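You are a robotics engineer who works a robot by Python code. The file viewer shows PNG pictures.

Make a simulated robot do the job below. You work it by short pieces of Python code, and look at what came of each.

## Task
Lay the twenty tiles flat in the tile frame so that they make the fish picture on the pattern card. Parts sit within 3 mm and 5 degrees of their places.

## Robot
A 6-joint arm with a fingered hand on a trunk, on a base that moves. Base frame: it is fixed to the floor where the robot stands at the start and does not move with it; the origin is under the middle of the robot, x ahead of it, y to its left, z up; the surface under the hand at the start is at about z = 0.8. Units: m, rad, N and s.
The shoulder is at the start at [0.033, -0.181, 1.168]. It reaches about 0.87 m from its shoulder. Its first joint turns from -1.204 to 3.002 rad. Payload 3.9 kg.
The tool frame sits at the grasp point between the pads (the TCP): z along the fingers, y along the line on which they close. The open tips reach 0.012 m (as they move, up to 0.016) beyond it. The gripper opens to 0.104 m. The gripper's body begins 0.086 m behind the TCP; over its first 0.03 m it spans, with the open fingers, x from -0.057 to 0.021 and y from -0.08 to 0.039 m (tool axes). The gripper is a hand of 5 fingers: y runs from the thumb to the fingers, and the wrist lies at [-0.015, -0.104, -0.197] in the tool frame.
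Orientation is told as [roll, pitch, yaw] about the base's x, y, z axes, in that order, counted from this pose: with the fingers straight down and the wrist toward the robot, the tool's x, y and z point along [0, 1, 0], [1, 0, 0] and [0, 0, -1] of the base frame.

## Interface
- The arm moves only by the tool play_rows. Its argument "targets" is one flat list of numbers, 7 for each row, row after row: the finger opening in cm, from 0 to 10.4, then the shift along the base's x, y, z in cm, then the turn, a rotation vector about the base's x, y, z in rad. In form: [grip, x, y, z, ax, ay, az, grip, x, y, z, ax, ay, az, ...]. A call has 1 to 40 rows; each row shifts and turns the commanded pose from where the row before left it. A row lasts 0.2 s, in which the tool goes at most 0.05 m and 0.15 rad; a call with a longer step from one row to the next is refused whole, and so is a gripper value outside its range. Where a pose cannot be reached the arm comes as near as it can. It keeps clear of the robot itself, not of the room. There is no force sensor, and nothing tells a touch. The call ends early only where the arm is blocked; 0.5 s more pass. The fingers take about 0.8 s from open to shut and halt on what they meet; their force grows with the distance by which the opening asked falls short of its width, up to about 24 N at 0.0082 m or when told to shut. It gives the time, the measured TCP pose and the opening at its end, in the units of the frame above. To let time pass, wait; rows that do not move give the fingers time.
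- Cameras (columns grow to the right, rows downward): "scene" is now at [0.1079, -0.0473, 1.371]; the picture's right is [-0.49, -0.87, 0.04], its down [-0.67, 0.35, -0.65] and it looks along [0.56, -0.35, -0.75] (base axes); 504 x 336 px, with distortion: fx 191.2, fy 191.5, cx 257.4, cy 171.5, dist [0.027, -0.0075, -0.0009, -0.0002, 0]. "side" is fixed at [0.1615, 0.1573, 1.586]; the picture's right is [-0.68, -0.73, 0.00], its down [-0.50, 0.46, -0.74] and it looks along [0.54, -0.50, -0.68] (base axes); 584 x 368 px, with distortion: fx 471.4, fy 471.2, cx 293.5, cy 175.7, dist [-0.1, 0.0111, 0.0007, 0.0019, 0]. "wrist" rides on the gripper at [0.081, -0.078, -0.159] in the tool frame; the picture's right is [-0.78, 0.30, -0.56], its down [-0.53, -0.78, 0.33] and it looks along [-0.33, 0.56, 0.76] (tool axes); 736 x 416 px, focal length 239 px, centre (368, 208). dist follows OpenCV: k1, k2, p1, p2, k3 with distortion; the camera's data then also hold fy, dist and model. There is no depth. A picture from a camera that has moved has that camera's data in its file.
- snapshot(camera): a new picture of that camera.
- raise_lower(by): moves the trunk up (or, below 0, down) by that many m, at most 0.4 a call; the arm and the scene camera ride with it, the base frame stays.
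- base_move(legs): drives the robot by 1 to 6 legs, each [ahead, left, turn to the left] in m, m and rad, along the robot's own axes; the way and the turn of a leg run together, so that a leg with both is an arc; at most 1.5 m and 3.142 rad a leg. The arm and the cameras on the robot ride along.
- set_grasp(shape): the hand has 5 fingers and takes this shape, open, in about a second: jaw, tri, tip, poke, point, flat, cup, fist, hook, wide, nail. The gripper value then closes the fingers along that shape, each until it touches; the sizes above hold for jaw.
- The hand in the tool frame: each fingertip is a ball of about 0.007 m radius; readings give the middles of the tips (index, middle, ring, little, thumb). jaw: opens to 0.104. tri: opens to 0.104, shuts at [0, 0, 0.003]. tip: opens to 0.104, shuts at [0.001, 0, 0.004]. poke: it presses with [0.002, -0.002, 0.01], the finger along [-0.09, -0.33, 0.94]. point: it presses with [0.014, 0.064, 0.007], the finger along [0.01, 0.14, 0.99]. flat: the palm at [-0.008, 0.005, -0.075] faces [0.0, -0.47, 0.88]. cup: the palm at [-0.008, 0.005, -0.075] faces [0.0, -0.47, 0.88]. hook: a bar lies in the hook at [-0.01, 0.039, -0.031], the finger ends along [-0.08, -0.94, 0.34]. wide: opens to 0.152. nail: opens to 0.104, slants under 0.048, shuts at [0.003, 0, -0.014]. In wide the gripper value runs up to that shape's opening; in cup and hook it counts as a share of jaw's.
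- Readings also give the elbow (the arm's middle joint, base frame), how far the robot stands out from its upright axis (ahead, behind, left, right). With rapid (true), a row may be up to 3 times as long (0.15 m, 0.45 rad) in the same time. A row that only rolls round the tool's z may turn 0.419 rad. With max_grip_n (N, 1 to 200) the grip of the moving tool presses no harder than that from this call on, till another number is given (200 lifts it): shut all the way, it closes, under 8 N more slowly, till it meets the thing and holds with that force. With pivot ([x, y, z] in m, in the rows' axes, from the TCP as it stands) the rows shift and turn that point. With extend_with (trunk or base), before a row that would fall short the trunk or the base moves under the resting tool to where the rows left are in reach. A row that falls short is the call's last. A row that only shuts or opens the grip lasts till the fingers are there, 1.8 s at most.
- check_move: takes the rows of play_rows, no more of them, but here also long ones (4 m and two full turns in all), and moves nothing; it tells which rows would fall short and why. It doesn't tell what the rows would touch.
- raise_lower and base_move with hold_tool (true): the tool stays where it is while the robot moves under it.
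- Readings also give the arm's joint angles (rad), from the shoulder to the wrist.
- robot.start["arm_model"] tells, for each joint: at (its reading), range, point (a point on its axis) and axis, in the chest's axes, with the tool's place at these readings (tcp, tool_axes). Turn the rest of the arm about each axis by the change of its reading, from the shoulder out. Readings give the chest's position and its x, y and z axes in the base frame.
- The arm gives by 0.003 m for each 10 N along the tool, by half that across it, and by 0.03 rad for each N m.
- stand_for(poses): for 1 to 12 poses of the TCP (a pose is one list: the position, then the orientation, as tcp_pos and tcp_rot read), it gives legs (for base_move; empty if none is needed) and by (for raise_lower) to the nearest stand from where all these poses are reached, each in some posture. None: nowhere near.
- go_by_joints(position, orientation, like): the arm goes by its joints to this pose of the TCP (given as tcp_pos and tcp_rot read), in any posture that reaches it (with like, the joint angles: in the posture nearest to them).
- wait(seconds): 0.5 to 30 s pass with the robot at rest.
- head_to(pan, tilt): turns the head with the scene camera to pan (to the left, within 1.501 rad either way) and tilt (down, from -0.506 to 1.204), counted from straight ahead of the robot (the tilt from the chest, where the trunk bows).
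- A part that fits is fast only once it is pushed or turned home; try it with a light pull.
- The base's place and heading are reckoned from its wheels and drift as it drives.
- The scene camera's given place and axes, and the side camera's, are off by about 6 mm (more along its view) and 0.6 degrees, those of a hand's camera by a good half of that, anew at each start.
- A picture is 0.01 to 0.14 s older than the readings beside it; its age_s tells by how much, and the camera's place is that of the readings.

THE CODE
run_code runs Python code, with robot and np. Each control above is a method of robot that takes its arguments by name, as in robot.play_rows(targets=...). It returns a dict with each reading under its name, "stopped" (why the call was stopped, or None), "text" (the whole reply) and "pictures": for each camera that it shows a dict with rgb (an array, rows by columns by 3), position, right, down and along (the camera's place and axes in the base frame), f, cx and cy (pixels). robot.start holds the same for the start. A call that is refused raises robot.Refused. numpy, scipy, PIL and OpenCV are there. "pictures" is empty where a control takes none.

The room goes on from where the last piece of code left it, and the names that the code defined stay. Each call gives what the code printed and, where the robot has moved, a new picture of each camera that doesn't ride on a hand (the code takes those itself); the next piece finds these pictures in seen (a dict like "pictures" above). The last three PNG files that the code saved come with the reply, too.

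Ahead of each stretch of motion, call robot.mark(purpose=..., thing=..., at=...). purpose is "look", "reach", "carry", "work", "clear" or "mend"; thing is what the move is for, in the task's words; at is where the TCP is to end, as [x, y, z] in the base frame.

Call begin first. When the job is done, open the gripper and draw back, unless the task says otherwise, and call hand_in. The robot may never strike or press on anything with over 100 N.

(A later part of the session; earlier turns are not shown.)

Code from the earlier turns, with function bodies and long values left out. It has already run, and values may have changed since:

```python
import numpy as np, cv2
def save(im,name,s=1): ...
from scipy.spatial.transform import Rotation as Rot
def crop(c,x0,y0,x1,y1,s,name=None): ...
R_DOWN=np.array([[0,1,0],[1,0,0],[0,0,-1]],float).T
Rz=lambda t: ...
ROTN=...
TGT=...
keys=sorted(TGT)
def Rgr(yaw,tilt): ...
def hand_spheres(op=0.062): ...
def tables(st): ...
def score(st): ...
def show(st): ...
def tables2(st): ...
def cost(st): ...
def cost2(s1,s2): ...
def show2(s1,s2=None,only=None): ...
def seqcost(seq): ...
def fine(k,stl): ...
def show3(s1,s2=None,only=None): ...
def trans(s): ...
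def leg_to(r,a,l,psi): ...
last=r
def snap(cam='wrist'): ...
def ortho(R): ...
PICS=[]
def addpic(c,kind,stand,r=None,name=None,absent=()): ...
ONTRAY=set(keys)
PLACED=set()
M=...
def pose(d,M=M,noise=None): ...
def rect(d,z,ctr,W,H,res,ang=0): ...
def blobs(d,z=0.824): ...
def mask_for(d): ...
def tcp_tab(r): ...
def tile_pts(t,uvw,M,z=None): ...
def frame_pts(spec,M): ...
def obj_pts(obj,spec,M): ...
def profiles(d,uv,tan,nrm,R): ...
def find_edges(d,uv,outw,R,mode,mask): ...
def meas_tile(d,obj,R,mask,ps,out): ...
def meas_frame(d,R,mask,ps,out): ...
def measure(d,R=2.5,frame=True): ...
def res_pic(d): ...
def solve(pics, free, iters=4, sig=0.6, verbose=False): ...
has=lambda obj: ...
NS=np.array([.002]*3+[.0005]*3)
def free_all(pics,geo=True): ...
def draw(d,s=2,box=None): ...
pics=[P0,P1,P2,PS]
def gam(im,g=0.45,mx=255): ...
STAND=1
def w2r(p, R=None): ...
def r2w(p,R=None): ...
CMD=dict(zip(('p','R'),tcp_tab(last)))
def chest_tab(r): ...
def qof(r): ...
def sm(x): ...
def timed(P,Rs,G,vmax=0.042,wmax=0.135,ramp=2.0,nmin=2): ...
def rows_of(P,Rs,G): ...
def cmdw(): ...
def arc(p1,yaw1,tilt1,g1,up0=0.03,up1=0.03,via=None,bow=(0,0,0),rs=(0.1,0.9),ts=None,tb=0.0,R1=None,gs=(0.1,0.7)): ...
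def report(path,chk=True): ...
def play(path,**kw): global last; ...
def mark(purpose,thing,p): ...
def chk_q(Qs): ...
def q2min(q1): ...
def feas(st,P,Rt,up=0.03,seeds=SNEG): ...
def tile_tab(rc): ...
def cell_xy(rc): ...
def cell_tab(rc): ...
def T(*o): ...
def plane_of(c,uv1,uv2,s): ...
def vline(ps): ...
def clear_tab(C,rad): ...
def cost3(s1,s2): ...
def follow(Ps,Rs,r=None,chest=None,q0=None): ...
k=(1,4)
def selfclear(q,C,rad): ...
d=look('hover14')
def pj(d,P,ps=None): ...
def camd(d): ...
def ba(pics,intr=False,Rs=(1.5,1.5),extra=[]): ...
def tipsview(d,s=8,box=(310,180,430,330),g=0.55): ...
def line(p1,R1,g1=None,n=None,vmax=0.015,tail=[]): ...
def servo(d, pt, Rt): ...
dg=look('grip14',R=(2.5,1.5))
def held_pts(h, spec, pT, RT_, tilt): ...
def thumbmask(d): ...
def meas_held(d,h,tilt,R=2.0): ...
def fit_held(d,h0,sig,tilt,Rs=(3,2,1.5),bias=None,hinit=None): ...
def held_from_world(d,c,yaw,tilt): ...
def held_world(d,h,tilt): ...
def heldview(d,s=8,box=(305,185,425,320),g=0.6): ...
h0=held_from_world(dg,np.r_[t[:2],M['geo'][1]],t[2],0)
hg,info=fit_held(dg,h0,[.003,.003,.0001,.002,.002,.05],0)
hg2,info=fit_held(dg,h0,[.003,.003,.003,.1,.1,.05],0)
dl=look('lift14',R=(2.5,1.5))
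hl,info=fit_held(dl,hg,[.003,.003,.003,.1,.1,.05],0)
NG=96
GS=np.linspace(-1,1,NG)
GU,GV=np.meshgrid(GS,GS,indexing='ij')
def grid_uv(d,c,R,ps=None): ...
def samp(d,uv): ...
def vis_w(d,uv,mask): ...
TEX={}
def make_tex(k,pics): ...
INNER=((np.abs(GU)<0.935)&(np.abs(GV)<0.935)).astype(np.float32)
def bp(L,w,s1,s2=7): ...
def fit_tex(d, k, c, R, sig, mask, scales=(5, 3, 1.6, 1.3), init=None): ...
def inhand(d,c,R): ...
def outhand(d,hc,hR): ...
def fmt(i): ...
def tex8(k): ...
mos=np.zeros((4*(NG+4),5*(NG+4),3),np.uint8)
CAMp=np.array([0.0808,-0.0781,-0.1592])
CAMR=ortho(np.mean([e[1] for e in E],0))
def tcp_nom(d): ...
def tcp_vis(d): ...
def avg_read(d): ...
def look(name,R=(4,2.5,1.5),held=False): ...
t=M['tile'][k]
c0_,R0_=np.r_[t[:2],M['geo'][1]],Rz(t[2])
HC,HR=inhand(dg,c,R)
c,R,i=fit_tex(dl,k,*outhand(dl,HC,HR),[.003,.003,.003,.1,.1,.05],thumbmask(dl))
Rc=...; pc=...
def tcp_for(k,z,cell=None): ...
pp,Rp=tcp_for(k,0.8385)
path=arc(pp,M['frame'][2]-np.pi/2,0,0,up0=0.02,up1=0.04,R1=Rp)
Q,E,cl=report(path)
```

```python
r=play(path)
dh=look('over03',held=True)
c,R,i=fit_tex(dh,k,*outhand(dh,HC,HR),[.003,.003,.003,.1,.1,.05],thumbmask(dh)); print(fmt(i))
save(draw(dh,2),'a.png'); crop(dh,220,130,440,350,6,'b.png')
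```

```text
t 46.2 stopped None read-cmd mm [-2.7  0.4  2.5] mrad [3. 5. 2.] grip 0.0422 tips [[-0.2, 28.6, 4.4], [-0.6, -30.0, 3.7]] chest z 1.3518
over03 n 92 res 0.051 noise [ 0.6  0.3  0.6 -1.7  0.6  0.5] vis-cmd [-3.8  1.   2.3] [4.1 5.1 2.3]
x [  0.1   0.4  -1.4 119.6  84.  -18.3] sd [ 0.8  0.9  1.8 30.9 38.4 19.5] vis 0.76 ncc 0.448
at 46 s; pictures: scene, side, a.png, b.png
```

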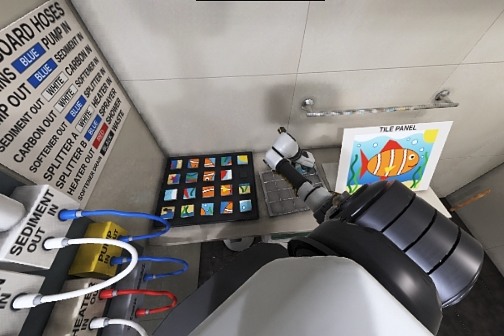

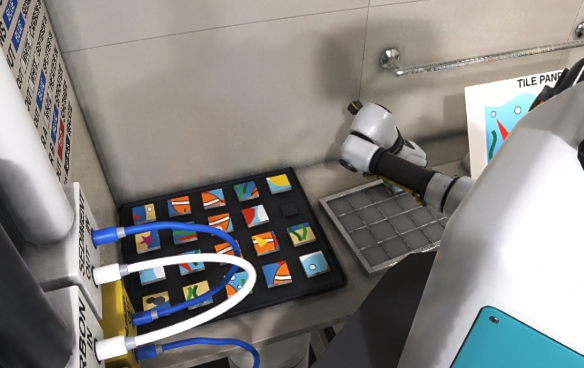

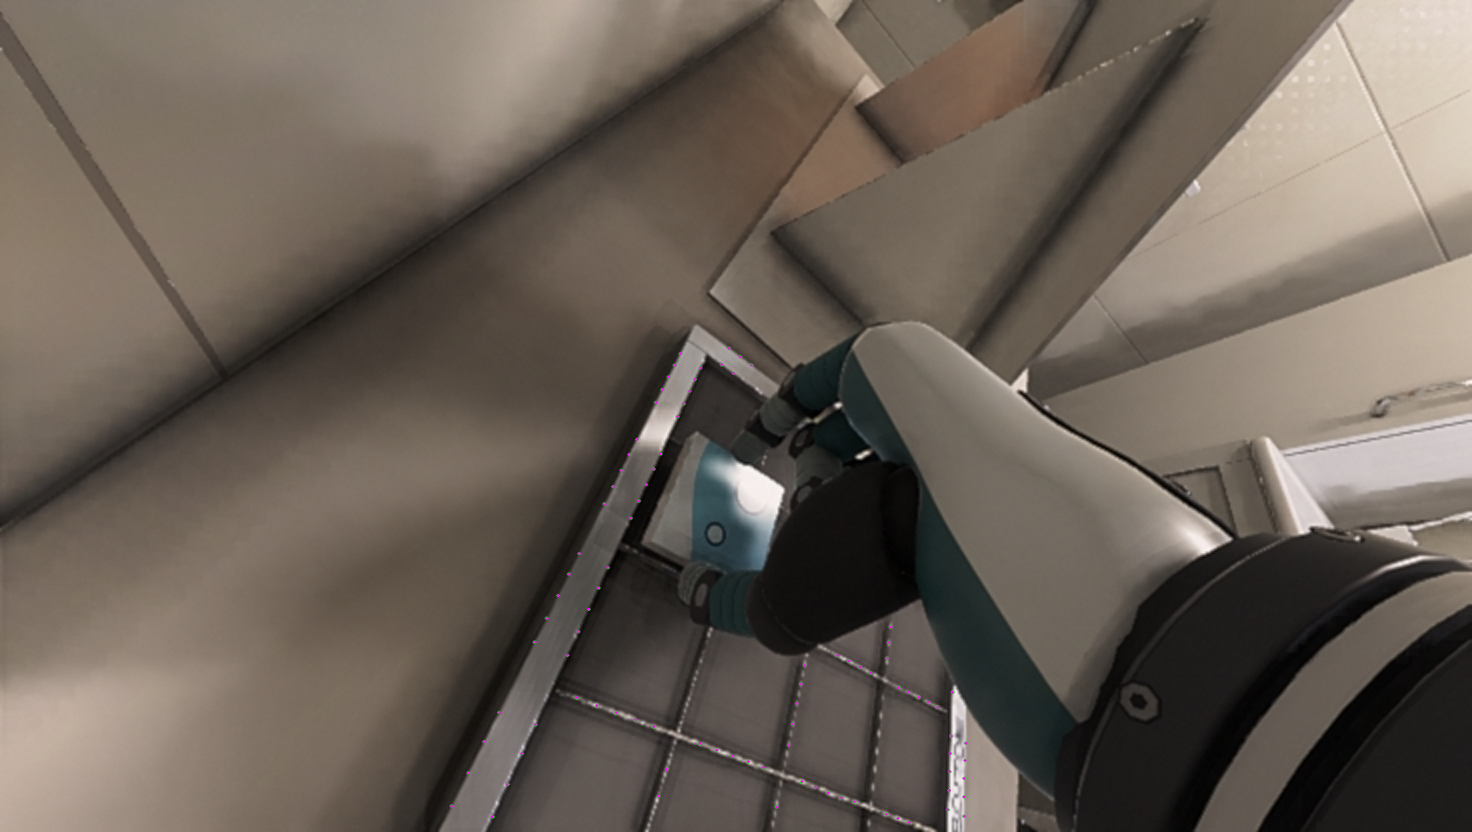

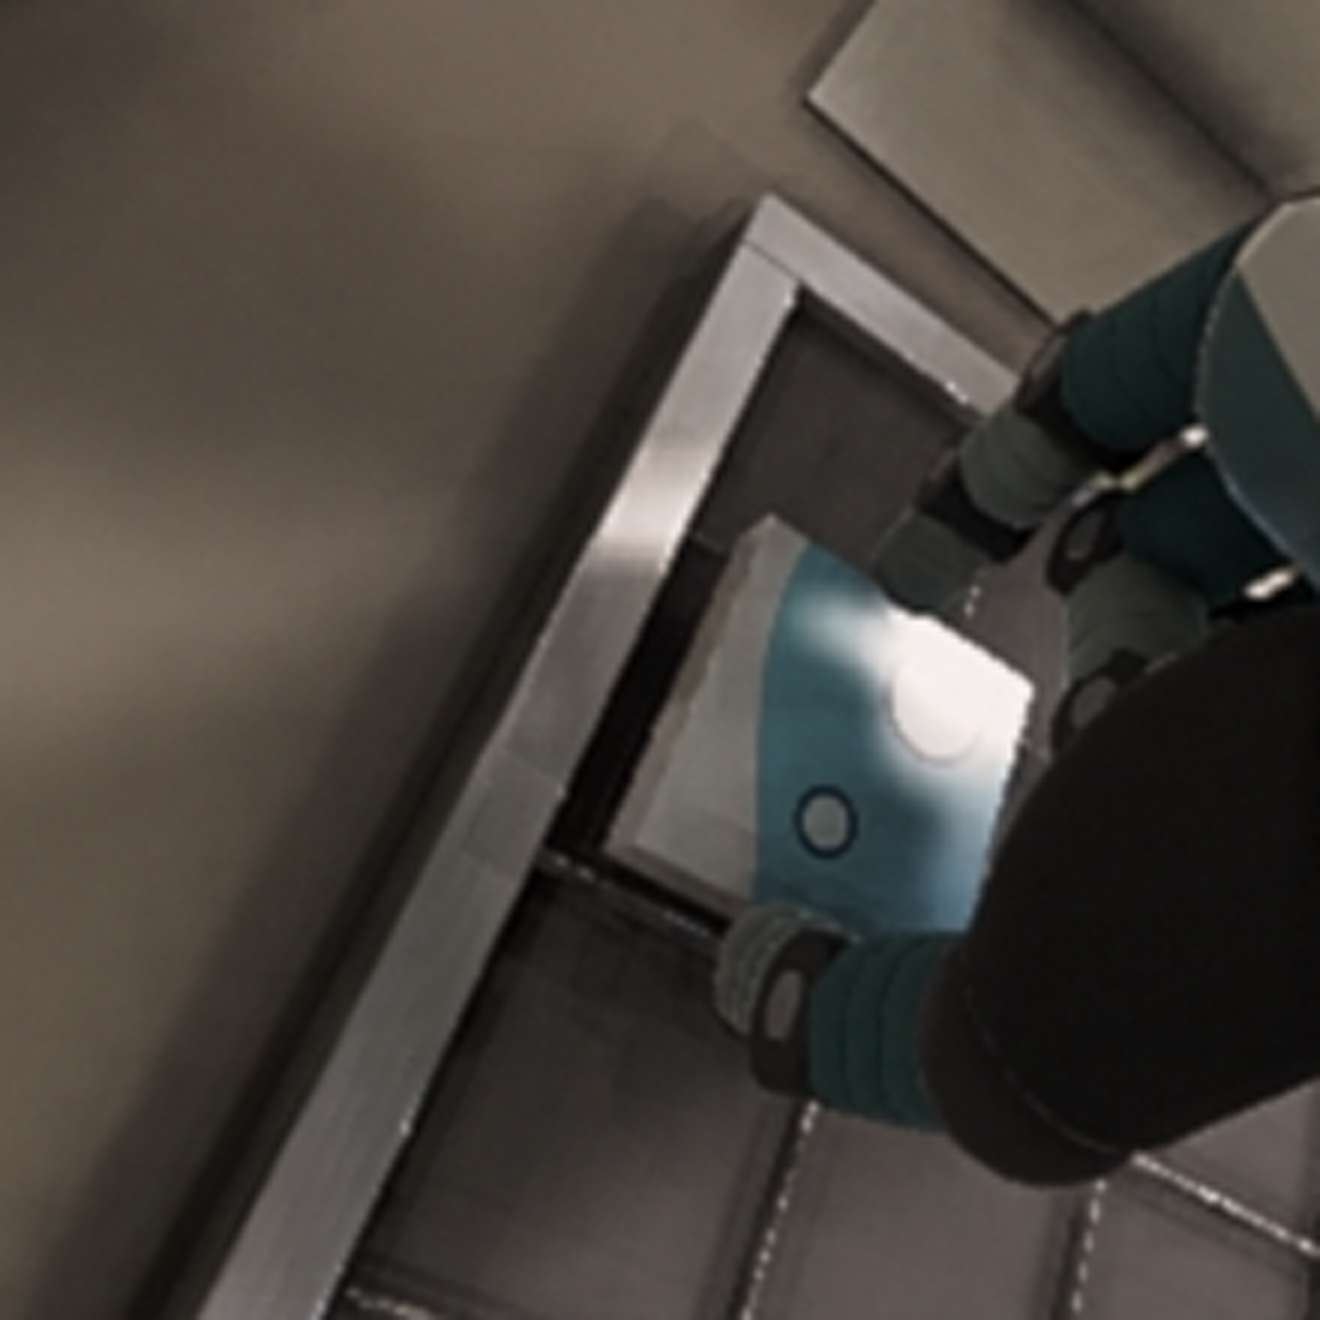

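```python
def frame_lines(d,s=5,box=(200,140,500,416),g=0.6,extra=[]):
    im=cv2.resize(gam(d['rgb'],g),None,fx=s,fy=s,interpolation=cv2.INTER_CUBIC).copy(); ps=pose(d)
    for ax,(nu,nv) in enumerate(((2,2.5),(2.5,2))):
        tt=np.linspace(-nv,nv,81)
        def mk(coef,zi):
            S=np.zeros((len(tt),7)); S[:,3*ax:3*ax+3]=coef; S[:,3*(1-ax)]=tt; S[:,6]=zi; return S
        for S in [mk((sg*nu,sg,0),0) for sg in (-1,1)]+[mk((sg*nu,sg,sg),0) for sg in (-1,1)]+[mk((c,0,0),1) for c in np.arange(-nu+1,nu)]:
            P=frame_pts(S,M); P=P[(P-ps[0])@ps[1][:,2]>0.03]
            if len(P): 
                for u in pj(d,P,ps): cv2.circle(im,tuple(((u+.5)*s).astype(int)),1,(0,255,0),-1)
    for o in d['meas']:
        for m in o['m']: cv2.circle(im,tuple(((m+.5)*s).astype(int)),2,(255,0,255),-1)
    for P in extra:
        for u in pj(d,P,ps): cv2.circle(im,tuple(((u+.5)*s).astype(int)),1,(255,255,0),-1)
    return im[box[1]*s:box[3]*s,box[0]*s:box[2]*s]
def outline(c,R,n=25):
    s=M['geo'][0]/2; t=np.linspace(-1,1,n); o=np.ones(n)
    L=np.vstack([np.c_[t,o],np.c_[t,-o],np.c_[o,t],np.c_[-o,t]])*s
    return np.vstack([c+L@R[:,:2].T,c+L@R[:,:2].T-M['geo'][2]*R[:,2]])
save(frame_lines(dh,extra=[outline(*outhand(dh,HC,HR))]),'a.png')
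save(gam(rect(dh,0.8205,M['frame'][:2]+(0.03,0),0.30,0.18,0.0002,M['frame'][2]),0.6),'b.png')
```

```text
at 46 s; pictures: a.png, b.png
```

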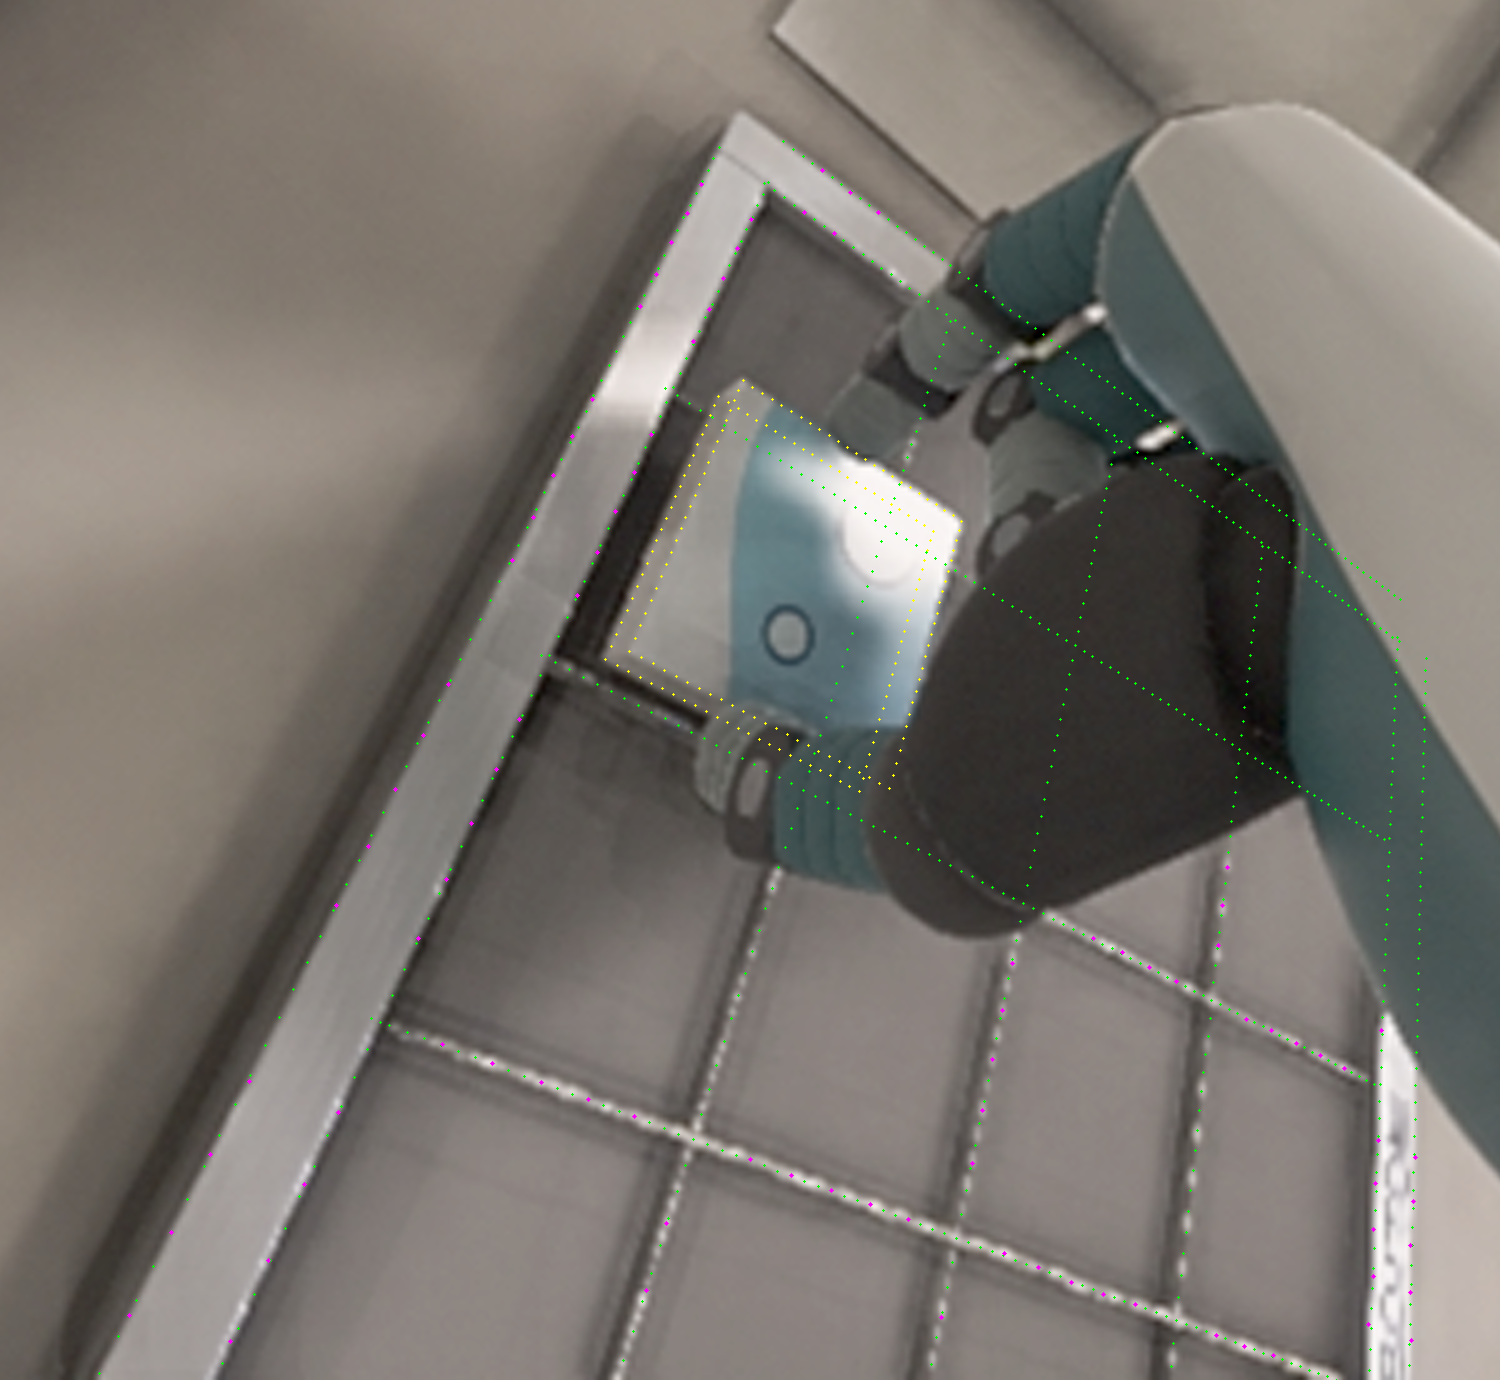

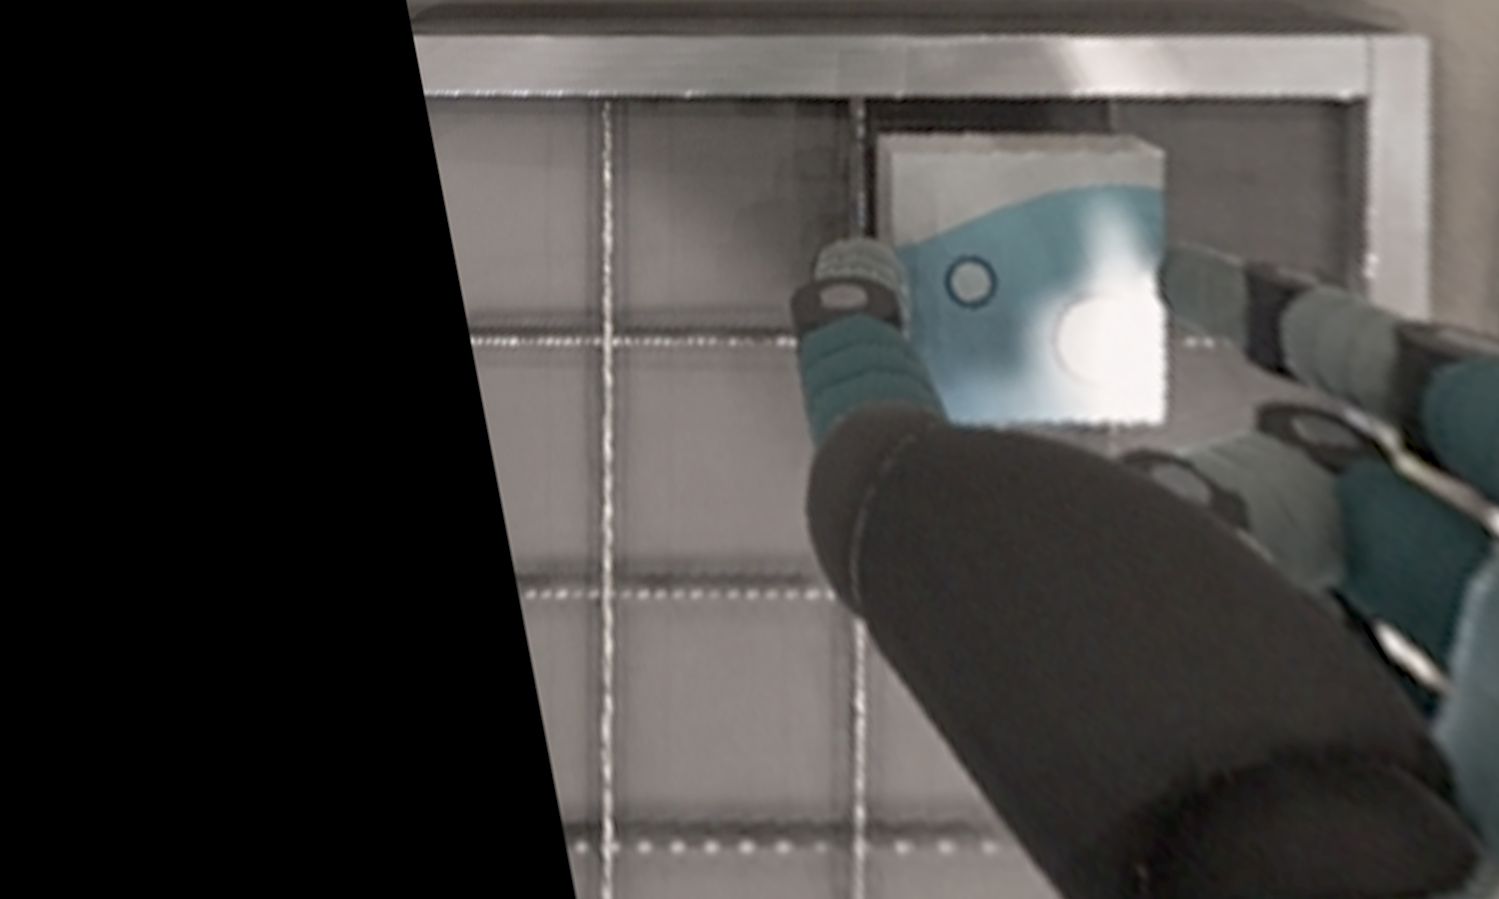

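```python
import inspect
def meas_frame(d,R,mask,ps,out):
    f=M['frame']; cl=Rz(-f[2])@(ps[0]-np.r_[f[:2],0]); occ=mask.copy(); near=ps[0][2]<1.1
    for k in d['placed']:
        q=np.array([[a,b,w] for a in (-1.1,1.1) for b in (-1.1,1.1) for w in (0,1)],float); P=obj_pts(('placed',k),q,M)
        if ((P-ps[0])@ps[1][:,2]).min()>0.02: cv2.fillConvexPoly(occ,cv2.convexHull(pj(d,P,ps).astype(np.int32)),1)
    offs=np.linspace(-.38,.38,10) if near else (-.3,-.15,0,.15,.3)
    for ax,(nu,nv) in enumerate(((2,2.5),(2.5,2))):
        tt=np.array([c+o for c in np.arange(-nv+.5,nv) for o in offs])
        def mk(coef,zi):
            S=np.zeros((len(tt),7)); S[:,3*ax:3*ax+3]=coef; S[:,3*(1-ax)]=tt; S[:,6]=zi; return S
        L=[]
        for sg in (-1,1):
            edge_in=sg*(nu*f[3]+f[4]); edge_out=edge_in+sg*f[5]
            L.append((mk((sg*nu,sg,0),0),-sg,'down',0.7 if sg*(cl[ax]-edge_in)>0 else 0.4,('in',ax,sg),occ))
            L.append((mk((sg*nu,sg,sg),0),sg,'down',0.7 if sg*(cl[ax]-edge_out)<0 else 0.5,('out',ax,sg),occ))
        for c in np.arange(-nu+1,nu): L.append((mk((c,0,0),1),1,'ridge',0.4,('rib',ax,c),occ))
        for spec,sg,mode,wt,tag,mk_ in L:
            P=frame_pts(spec,M); fr=(P-ps[0])@ps[1][:,2]>0.04
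            if fr.sum()<3: continue
            spec=spec[fr]; P=P[fr]; uv=pj(d,P,ps); o=pj(d,P+Rz(f[2])[:,ax]*sg*0.002,ps)-uv
            ok,m,nr,b=find_edges(d,uv,o,R,mode,mk_)
            if ok.sum()>=2: out.append(dict(obj=('frame',),spec=spec[ok],m=m[ok],n=nr[ok],w=wt*np.minimum(1,b[ok]/20),bias=0.0 if mode=='ridge' else 0.5,tag=tag))
HANDPOLY=np.array([(736,416),(524,416),(518,385),(485,355),(456,308),(410,327),(392,336),(372,328),(368,285),(376,268),(388,250),(388,222),(385,190),(395,174),(430,157),(465,155),(520,190),(620,262),(680,260),(736,280)],np.int32)
HANDMASK=np.zeros((416,736),np.uint8); cv2.fillPoly(HANDMASK,[HANDPOLY],1)
def mask_for(d):
    if d['kind']!='wrist': return d.get('mask',np.zeros(d['rgb'].shape[:2],np.uint8))
    m=HANDMASK.copy(); r=d['r'] or robot.start
    ft=np.array(r['fingertips']); pt,Rt=tcp_nom(d); ps=(d['p'],d['R'])
    for tip,base,rad in ((ft[0],(0.005,0.045,-0.035),14),(ft[4]+(0,-0.002,0),(0,-0.044,-0.05),19)):
        a,b=pj(d,pt+np.array([tip,base])@Rt.T,ps); cv2.line(m,tuple(a.astype(int)),tuple(b.astype(int)),1,2*rad)
    if d['r'] is None or r['shape']=='jaw': m[180:230,365:420]=1
    if 'xmask' in d: m|=d['xmask']
    return m
pics.append(dh); sd=ba(pics,Rs=(2,1.5,1.5)); print([round(sd[(id(M['ext']),i)]*1e3,2) for i in range(6)])
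for kk in keys: make_tex(kk,pics)
t=M['tile'][k]; c0_,R0_=np.r_[t[:2],M['geo'][1]],Rz(t[2])
c,R,i=fit_tex(dg,k,c0_,R0_,[.003,.003,.0005,.005,.005,.05],thumbmask(dg)); print(fmt(i)); HC,HR=inhand(dg,c,R); print(HC*1e3)
def err_cell(d,k,cell=None):
    c,R=outhand(d,HC,HR); f=M['frame']; Rt=Rz(f[2]+ROTN[k]*np.pi/2)
    e=Rz(-f[2])@(c-np.r_[cell_xy(cell or TGT[k]),f[6]]); rv=Rz(-f[2])@Rot.from_matrix(R@Rt.T).as_rotvec()
    print('tile-cell (up,left) mm',(e[:2]*1e3).round(2),'top over rim',round(e[2]*1e3,2),'rot mrad',(rv*1e3).round(1)); return e,rv
err_cell(dh,k)
pp,Rp=tcp_for(k,M['frame'][6]+0.009); pc,Rc=servo(dh,pp,Rp); path=line(pc,Rc,vmax=0.006); print(path['P'].round(4))
r=play(path)
dp=look('at03',held=True,R=(2.5,1.5)); err_cell(dp,k)
save(frame_lines(dp,8,(270,160,450,340),extra=[outline(*outhand(dp,HC,HR))]),'a.png')
```

```text
geo [ 47.75 827.09   8.22   0.34] sd z 2.51 ext [ 3.3 -0.3 -0.   0.6 -0.2  2.8] pix [-0.47 -0.05] [1.0005] stand {0: array([ 2.5,  0.1, -3.9]), 1: array([0., 0., 0.])}
frame [ 686.9  -228.5   106.37   50.84   -0.52   11.45  820.97  819.26] zp [0.826]
  w0 860 0.053 [ 0.4 -0.5  0.1  0.  -0.   0. ]
  w1 852 0.051 [ 0.1 -0.7 -0.1 -0.   0.   0.1]
  w2 1005 0.059 [ 1.1  0.7  0.9 -0.1 -0.   0. ]
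  si0 511 0.06 [0. 0. 0. 0. 0. 0.]
  hover14 709 0.054 [-0.4  0.1  0.1  0.  -0.2 -0.3]
  grip14 613 0.056 [ 0.6  0.3 -0.3  0.2  0.7 -0. ]
  lift14 665 0.062 [-0.9  0.4 -0.9 -0.  -0.5 -0.1]
  over03 194 0.052 [ 0.   0.3  0.5 -0.1  0.   0.4]
[np.float64(1.83), np.float64(1.44), np.float64(2.16), np.float64(1.46), np.float64(0.98), np.float64(1.92)]
x [-2.2  0.1  0.4 -1.6 -1.9  6.1] sd [0.2 0.2 0.4 4.6 4.4 4.9] vis 0.76 ncc 0.924
[-0.60045103 -0.67775084  1.2490253 ]
tile-cell (up,left) mm [-3.76  1.55] top over rim 19.54 rot mrad [4.3 4.8 2.6]
[[ 0.7676 -0.271   0.8383]
 [ 0.7691 -0.2714  0.8344]
 [ 0.7705 -0.2719  0.8304]
 [ 0.771  -0.272   0.8291]]
t 47.3 stopped None read-cmd mm [-2.8  0.3  2.5] mrad [-3.  6. -5.] grip 0.0422 tips [[-0.2, 28.6, 4.4], [-0.6, -30.0, 3.7]] chest z 1.3518
at03 n 165 res 0.039 noise [ 0.2 -0.5  0.9  0.2 -0.1 -0.3] vis-cmd [-2.5  1.1  1.8] [-2.   4.8 -2.9]
tile-cell (up,left) mm [-0.21  0.71] top over rim 8.7 rot mrad [-5.6  0.2 -5.1]
at 47 s; pictures: scene, side, a.png
```

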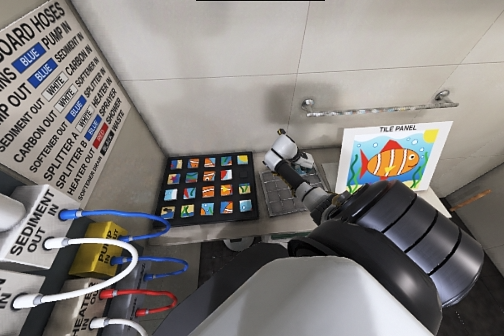

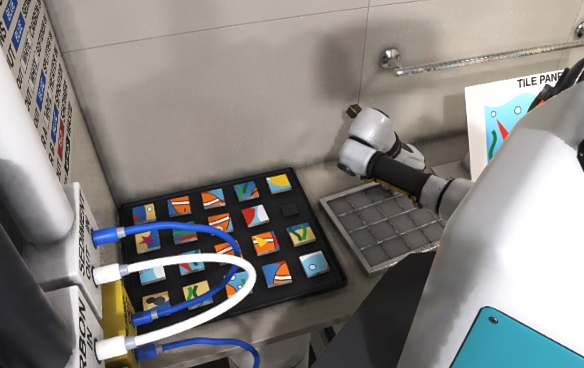

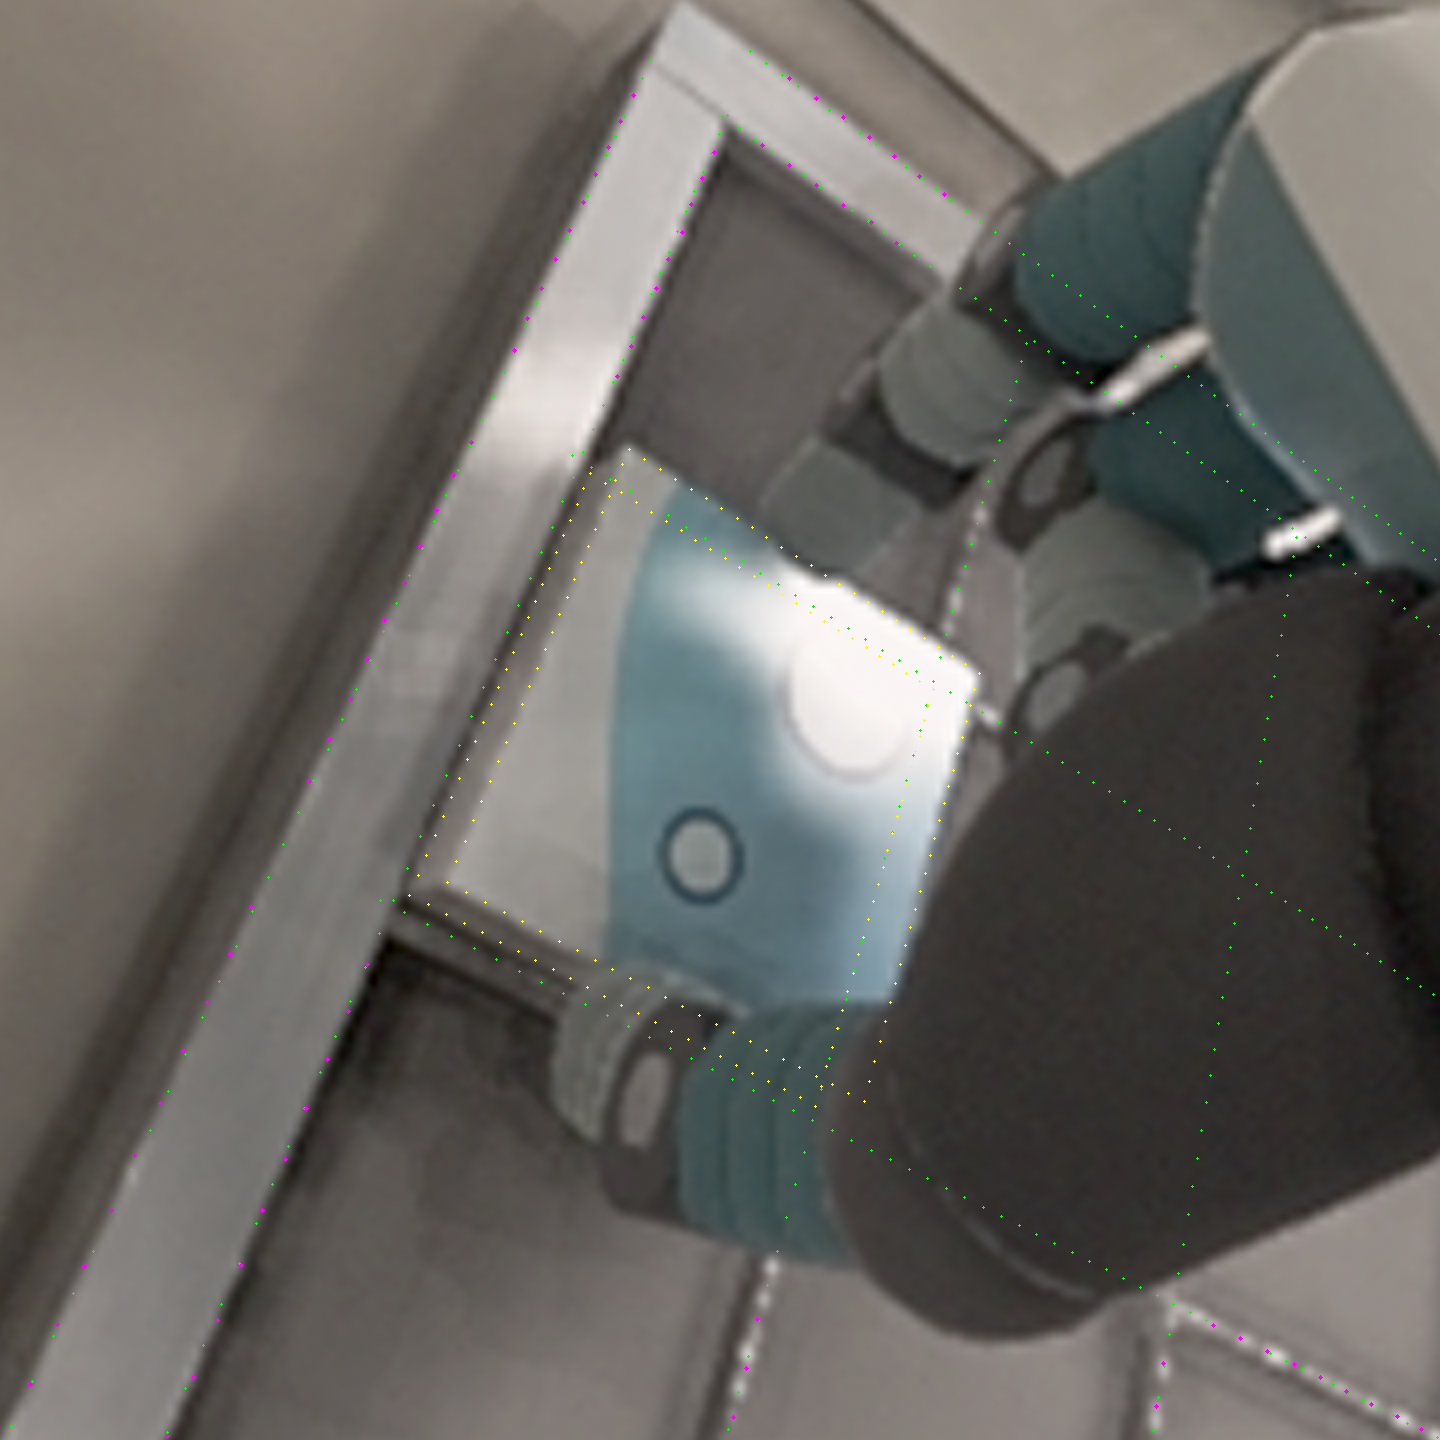

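```python
def nudge(d,k,ztop,cell=None,rot=False):
    c,R=outhand(d,HC,HR); pc,Rc=r2w(*d['cmd']); tgt=np.r_[cell_xy(cell or TGT[k]),ztop]
    return pc+(tgt-c),Rc
pc,Rc=nudge(dp,k,M['frame'][6]+0.0065)
r=play(line(pc,Rc,vmax=0.006))
dp2=look('at03b',held=True,R=(2.5,1.5)); err_cell(dp2,k)
save(np.hstack([frame_lines(x,8,(305,195,425,320),extra=[outline(*outhand(x,HC,HR))]) for x in (dp,dp2)]),'a.png')
```

```text
t 48.1 stopped None read-cmd mm [-1.4  2.3  2.6] mrad [-3.  4. -5.] grip 0.0423 tips [[-0.2, 28.6, 4.4], [-0.6, -30.0, 3.7]] chest z 1.3518
at03b n 161 res 0.048 noise [-0.1 -1.2  0.7 -0.7 -0.3  0. ] vis-cmd [-1.9  1.2  2.4] [-1.7  2.4 -2.2]
tile-cell (up,left) mm [0.62 0.03] top over rim 7.12 rot mrad [-5.6 -2.2 -4.4]
at 48 s; pictures: scene, side, a.png
```

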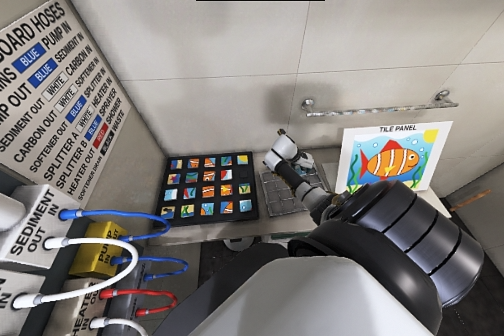

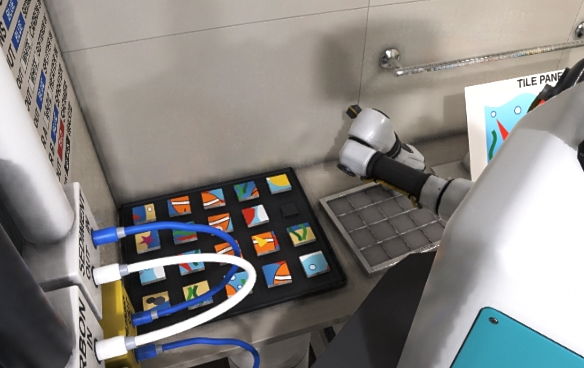

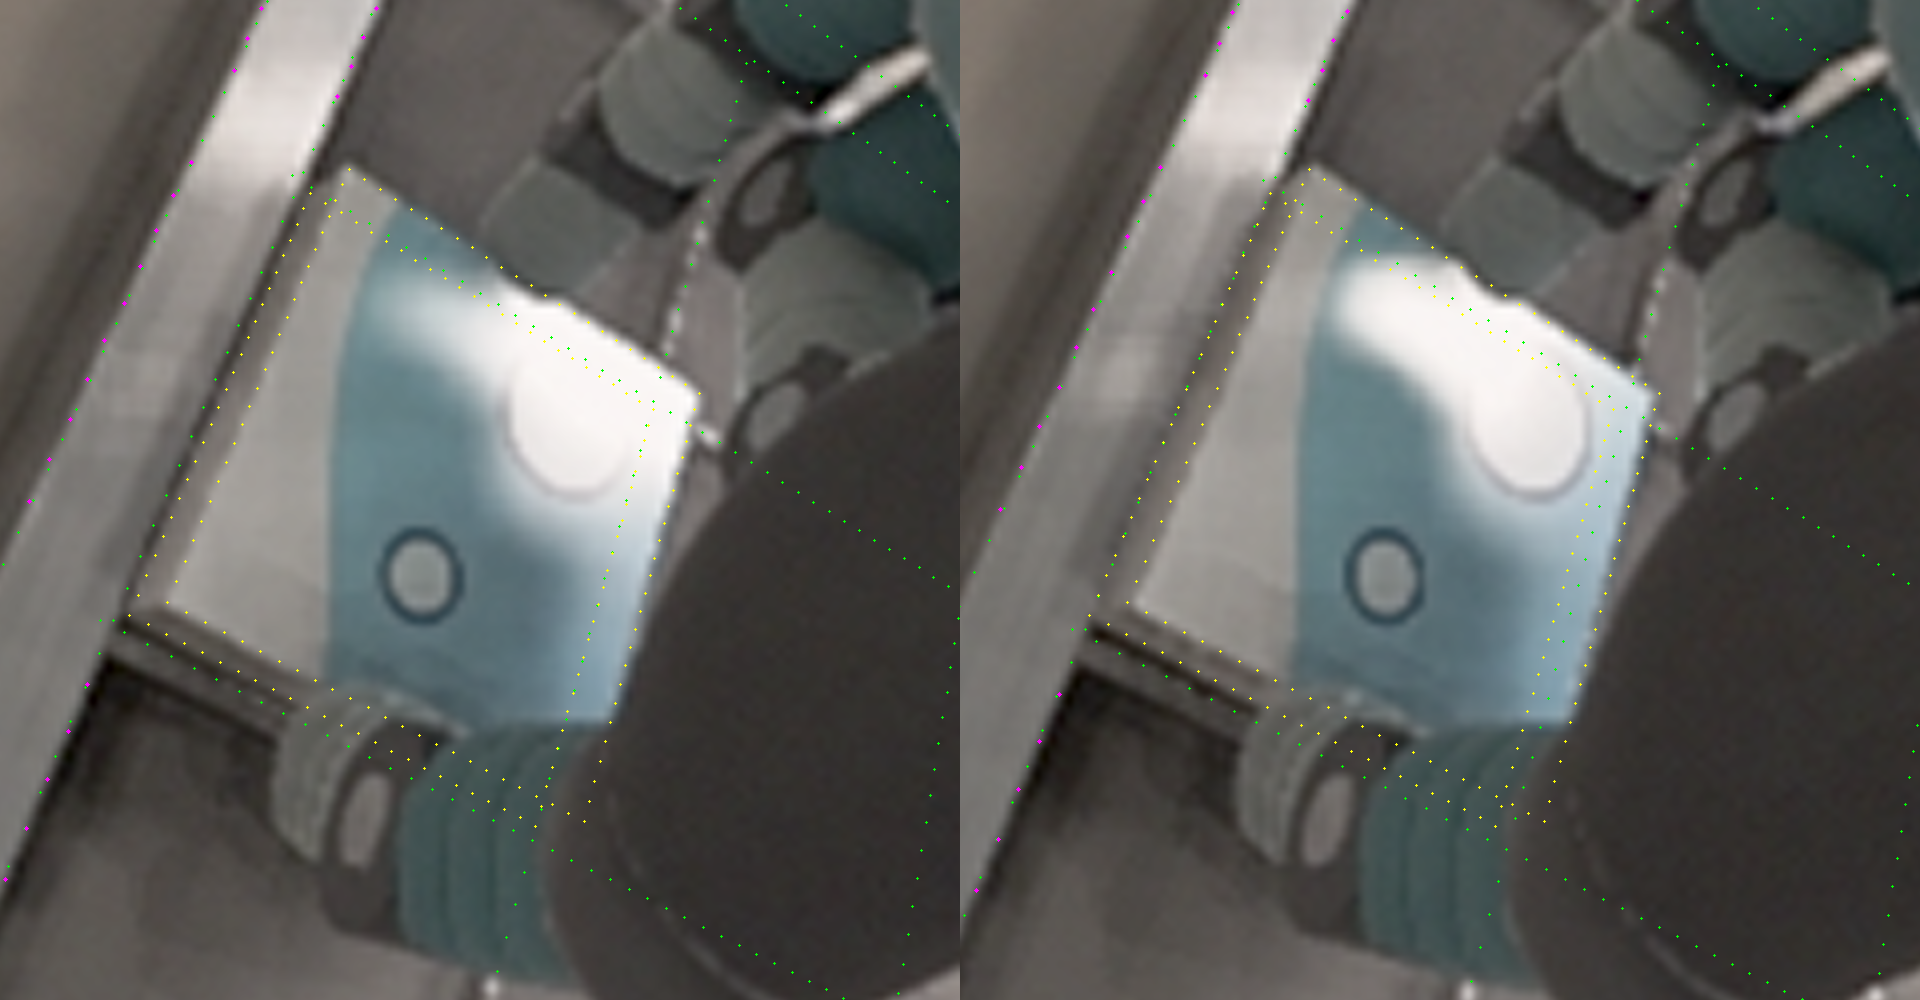

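```python
def grip(g,n=1):
    p,R=cmdw(); return play(dict(P=np.array([p]*n),R=np.array([R]*n),G=np.array([g]*n,float)))
mark('clear','tile with two bubbles and white wave',cmdw()[0]+[0,0,0.03])
r=grip(5.5)
dr=look('rel03',held=True,R=(2.5,1.5))
def seat_guess(k): return np.r_[cell_xy(TGT[k]),M['frame'][6]+0.004],Rz(M['frame'][2]+ROTN[k]*np.pi/2)
save(np.hstack([frame_lines(dr,8,(305,195,425,320),extra=[outline(*seat_guess(k))]),gam(crop(dr,305,195,425,320,8),0.6)]),'a.png')
```

```text
t 49.4 stopped None read-cmd mm [-1.1  2.3  2.6] mrad [-3.  4. -5.] grip 0.0556 tips [[0.5, 35.2, 4.5], [-0.4, -35.7, 2.8]] chest z 1.3518
rel03 n 164 res 0.047 noise [-0.1 -1.1  0.5 -0.7 -0.4  0. ] vis-cmd [-1.7  1.2  2.4] [-1.9  2.5 -2.6]
at 49 s; pictures: scene, side, a.png
```

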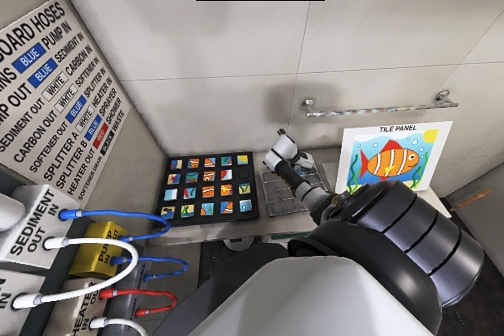

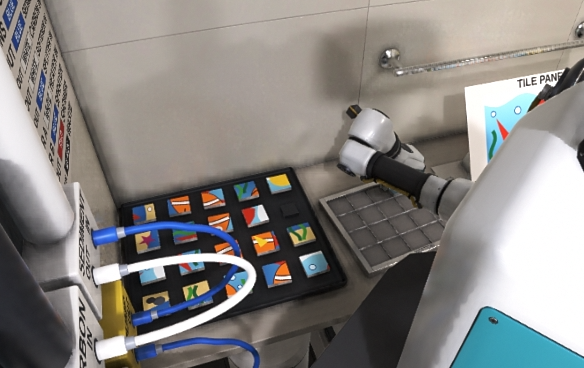

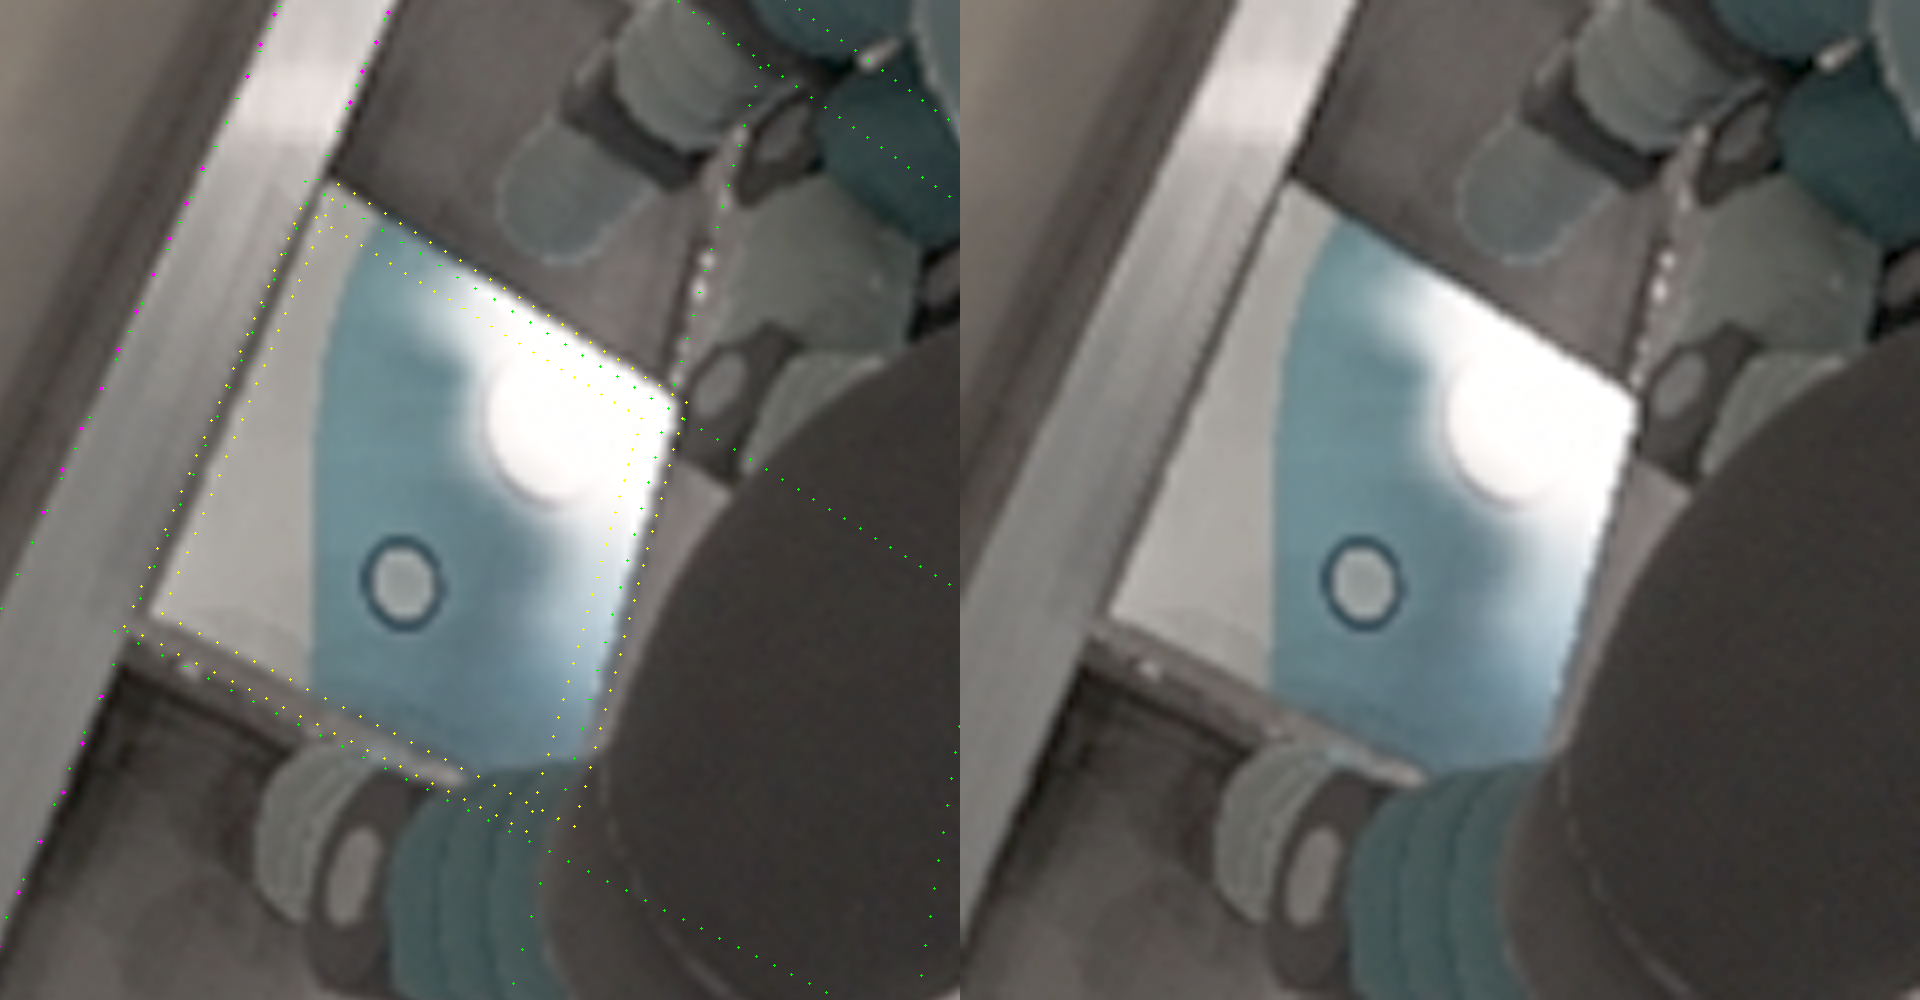

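```python
def lnorm(B,w,s,eps):
    e=cv2.GaussianBlur((B**2).sum(2)*w,(0,0),s)/np.maximum(cv2.GaussianBlur(w,(0,0),s),1e-3); return np.sqrt(e+eps**2)
def fit_tex(d,k,c,R,sig,mask,scales=(4,2.5,1.5,1.2),init=None,infl=1.0):
    ps=pose(d); x=np.zeros(6) if init is None else np.array(init,float); sig=np.array(sig,float)
    get=lambda x:(c+x[:3],Rot.from_rotvec(x[3:]).as_matrix()@R)
    for s1 in scales:
        uv=grid_uv(d,*get(x),ps); w=vis_w(d,uv,mask)*INNER; s2=max(3.5,2.2*s1); m=w>0
        if m.sum()<300: return c,R,dict(x=x,sd=sig,vis=0,ncc=0,H=np.diag(1/sig**2))
        T=bp(TEX[k],w,s1,s2)
        f=lambda x:bp(np.log(np.maximum(samp(d,grid_uv(d,*get(x),ps)),0)+15),w,s1,s2)
        G=lambda a,s=7:cv2.GaussianBlur(a*w,(0,0),s)
        for it in range(4):
            I=f(x); tt=G((T*T).sum(2)); ii=G((I*I).sum(2)); it_=G((I*T).sum(2)); nc=it_/np.sqrt(tt*ii+1e-9)
            g=np.sqrt((ii+1e-5)/(tt+1e-5))
            lw=(np.clip(nc,0,1)**(2 if s1>2 else 6))*tt/(tt+0.02**2)/np.maximum(g,0.6)**2
            r=(I-g[...,None]*T)[m].ravel(); e=np.array([1e-4]*3+[3e-3]*3)
            J=np.array([((f(x+np.eye(6)[i]*e[i])-f(x-np.eye(6)[i]*e[i]))/(2*e[i]))[m].ravel() for i in range(6)]).T
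            L=np.repeat(lw[m],3); sc=max(0.012,np.sqrt((L*r*r).sum()/L.sum()))*infl; W=L/(1+(r/(3*sc))**2)/sc**2/(3*4*np.pi*max(s1,1.5)**2)
            H=J.T@(J*W[:,None])+np.diag(1/sig**2); x=x-np.linalg.solve(H,J.T@(W*r)+x/sig**2)
    return (*get(x),dict(x=x,sd=np.sqrt(np.diag(np.linalg.inv(H))),vis=round(float(m.mean()),2),ncc=round(float((nc*tt)[m].sum()/tt[m].sum()),3),H=H))
c,R,i=fit_tex(dg,k,c0_,R0_,[.003,.003,.0005,.005,.005,.05],thumbmask(dg)); print('grip',fmt(i)); HC,HR=inhand(dg,c,R)
for dd in (dl,dh,dp,dp2):
    c,R,i=fit_tex(dd,k,*outhand(dd,HC,HR),[.002,.002,.001,.05,.05,.03],thumbmask(dd)); print(dd['name'],fmt(i))
dr.pop('xmask',None)
for sig in ([.0005,.0005,.003,.002,.002,.02],[.002,.002,.003,.05,.05,.03]):
    c,R,i=fit_tex(dr,k,*seat_guess(k),sig,mask_for(dr)); print('seat',fmt(i))
PLACED.add(k); dr['placed'].add(k); M['zp'][0]=M['frame'][6]+0.003; M['placed'][k]=np.r_[cell_xy(TGT[k]),M['frame'][2]+ROTN[k]*np.pi/2]
for R_ in (2,1.5): measure(dr,R_); solve([dr],[(M['placed'][k],M['placed'][k].copy(),[.002,.002,.03],lambda d:True)],2)
print((M['placed'][k][:2]-cell_xy(TGT[k]))*1e3,[(o['tag'],len(o['w'])) for o in dr['raw'] if o['obj'][0]=='placed'])
pics+= [dp,dr]
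```

```text
grip x [-2.4  0.2  0.6 -1.5 -4.9  9.2] sd [0.2 0.2 0.3 4.1 3.7 2.5] vis 0.75 ncc 0.953
lift14 x [-0.2  0.2  0.4 10.6 -7.4  0.5] sd [0.2 0.2 0.4 7.4 5.9 2.7] vis 0.75 ncc 0.954
over03 x [ 0.  -0.1 -0.7  1.9  1.3  1.4] sd [ 0.4  0.4  0.8 19.6 19.7 12.7] vis 0.76 ncc 0.564
at03 x [ 0.2  0.1 -0.3  1.2  6.1 -2.9] sd [ 0.3  0.4  0.7 17.5 18.2 10.6] vis 0.76 ncc 0.618
at03b x [ -0.4  -0.3  -0.8   5.  -33.6   7.6] sd [ 0.3  0.3  0.7  9.3 13.5  3.3] vis 0.76 ncc 0.706
seat x [ 0.5 -0.1 -1.9 -0.   0.1  4. ] sd [0.2 0.3 0.6 2.  2.  6.4] vis 0.73 ncc 0.56
seat x [ 0.5 -0.2 -1.9 -5.2 -0.6  7.9] sd [ 0.4  0.4  0.9 14.7 18.2  9.3] vis 0.73 ncc 0.558
[0.63718592 0.25392994] [((1, 0, 0), 12), ((0, 1, 0), 14), ((-1, 0, 0), 4)]
at 49 s; pictures: none, as the robot has not moved
```

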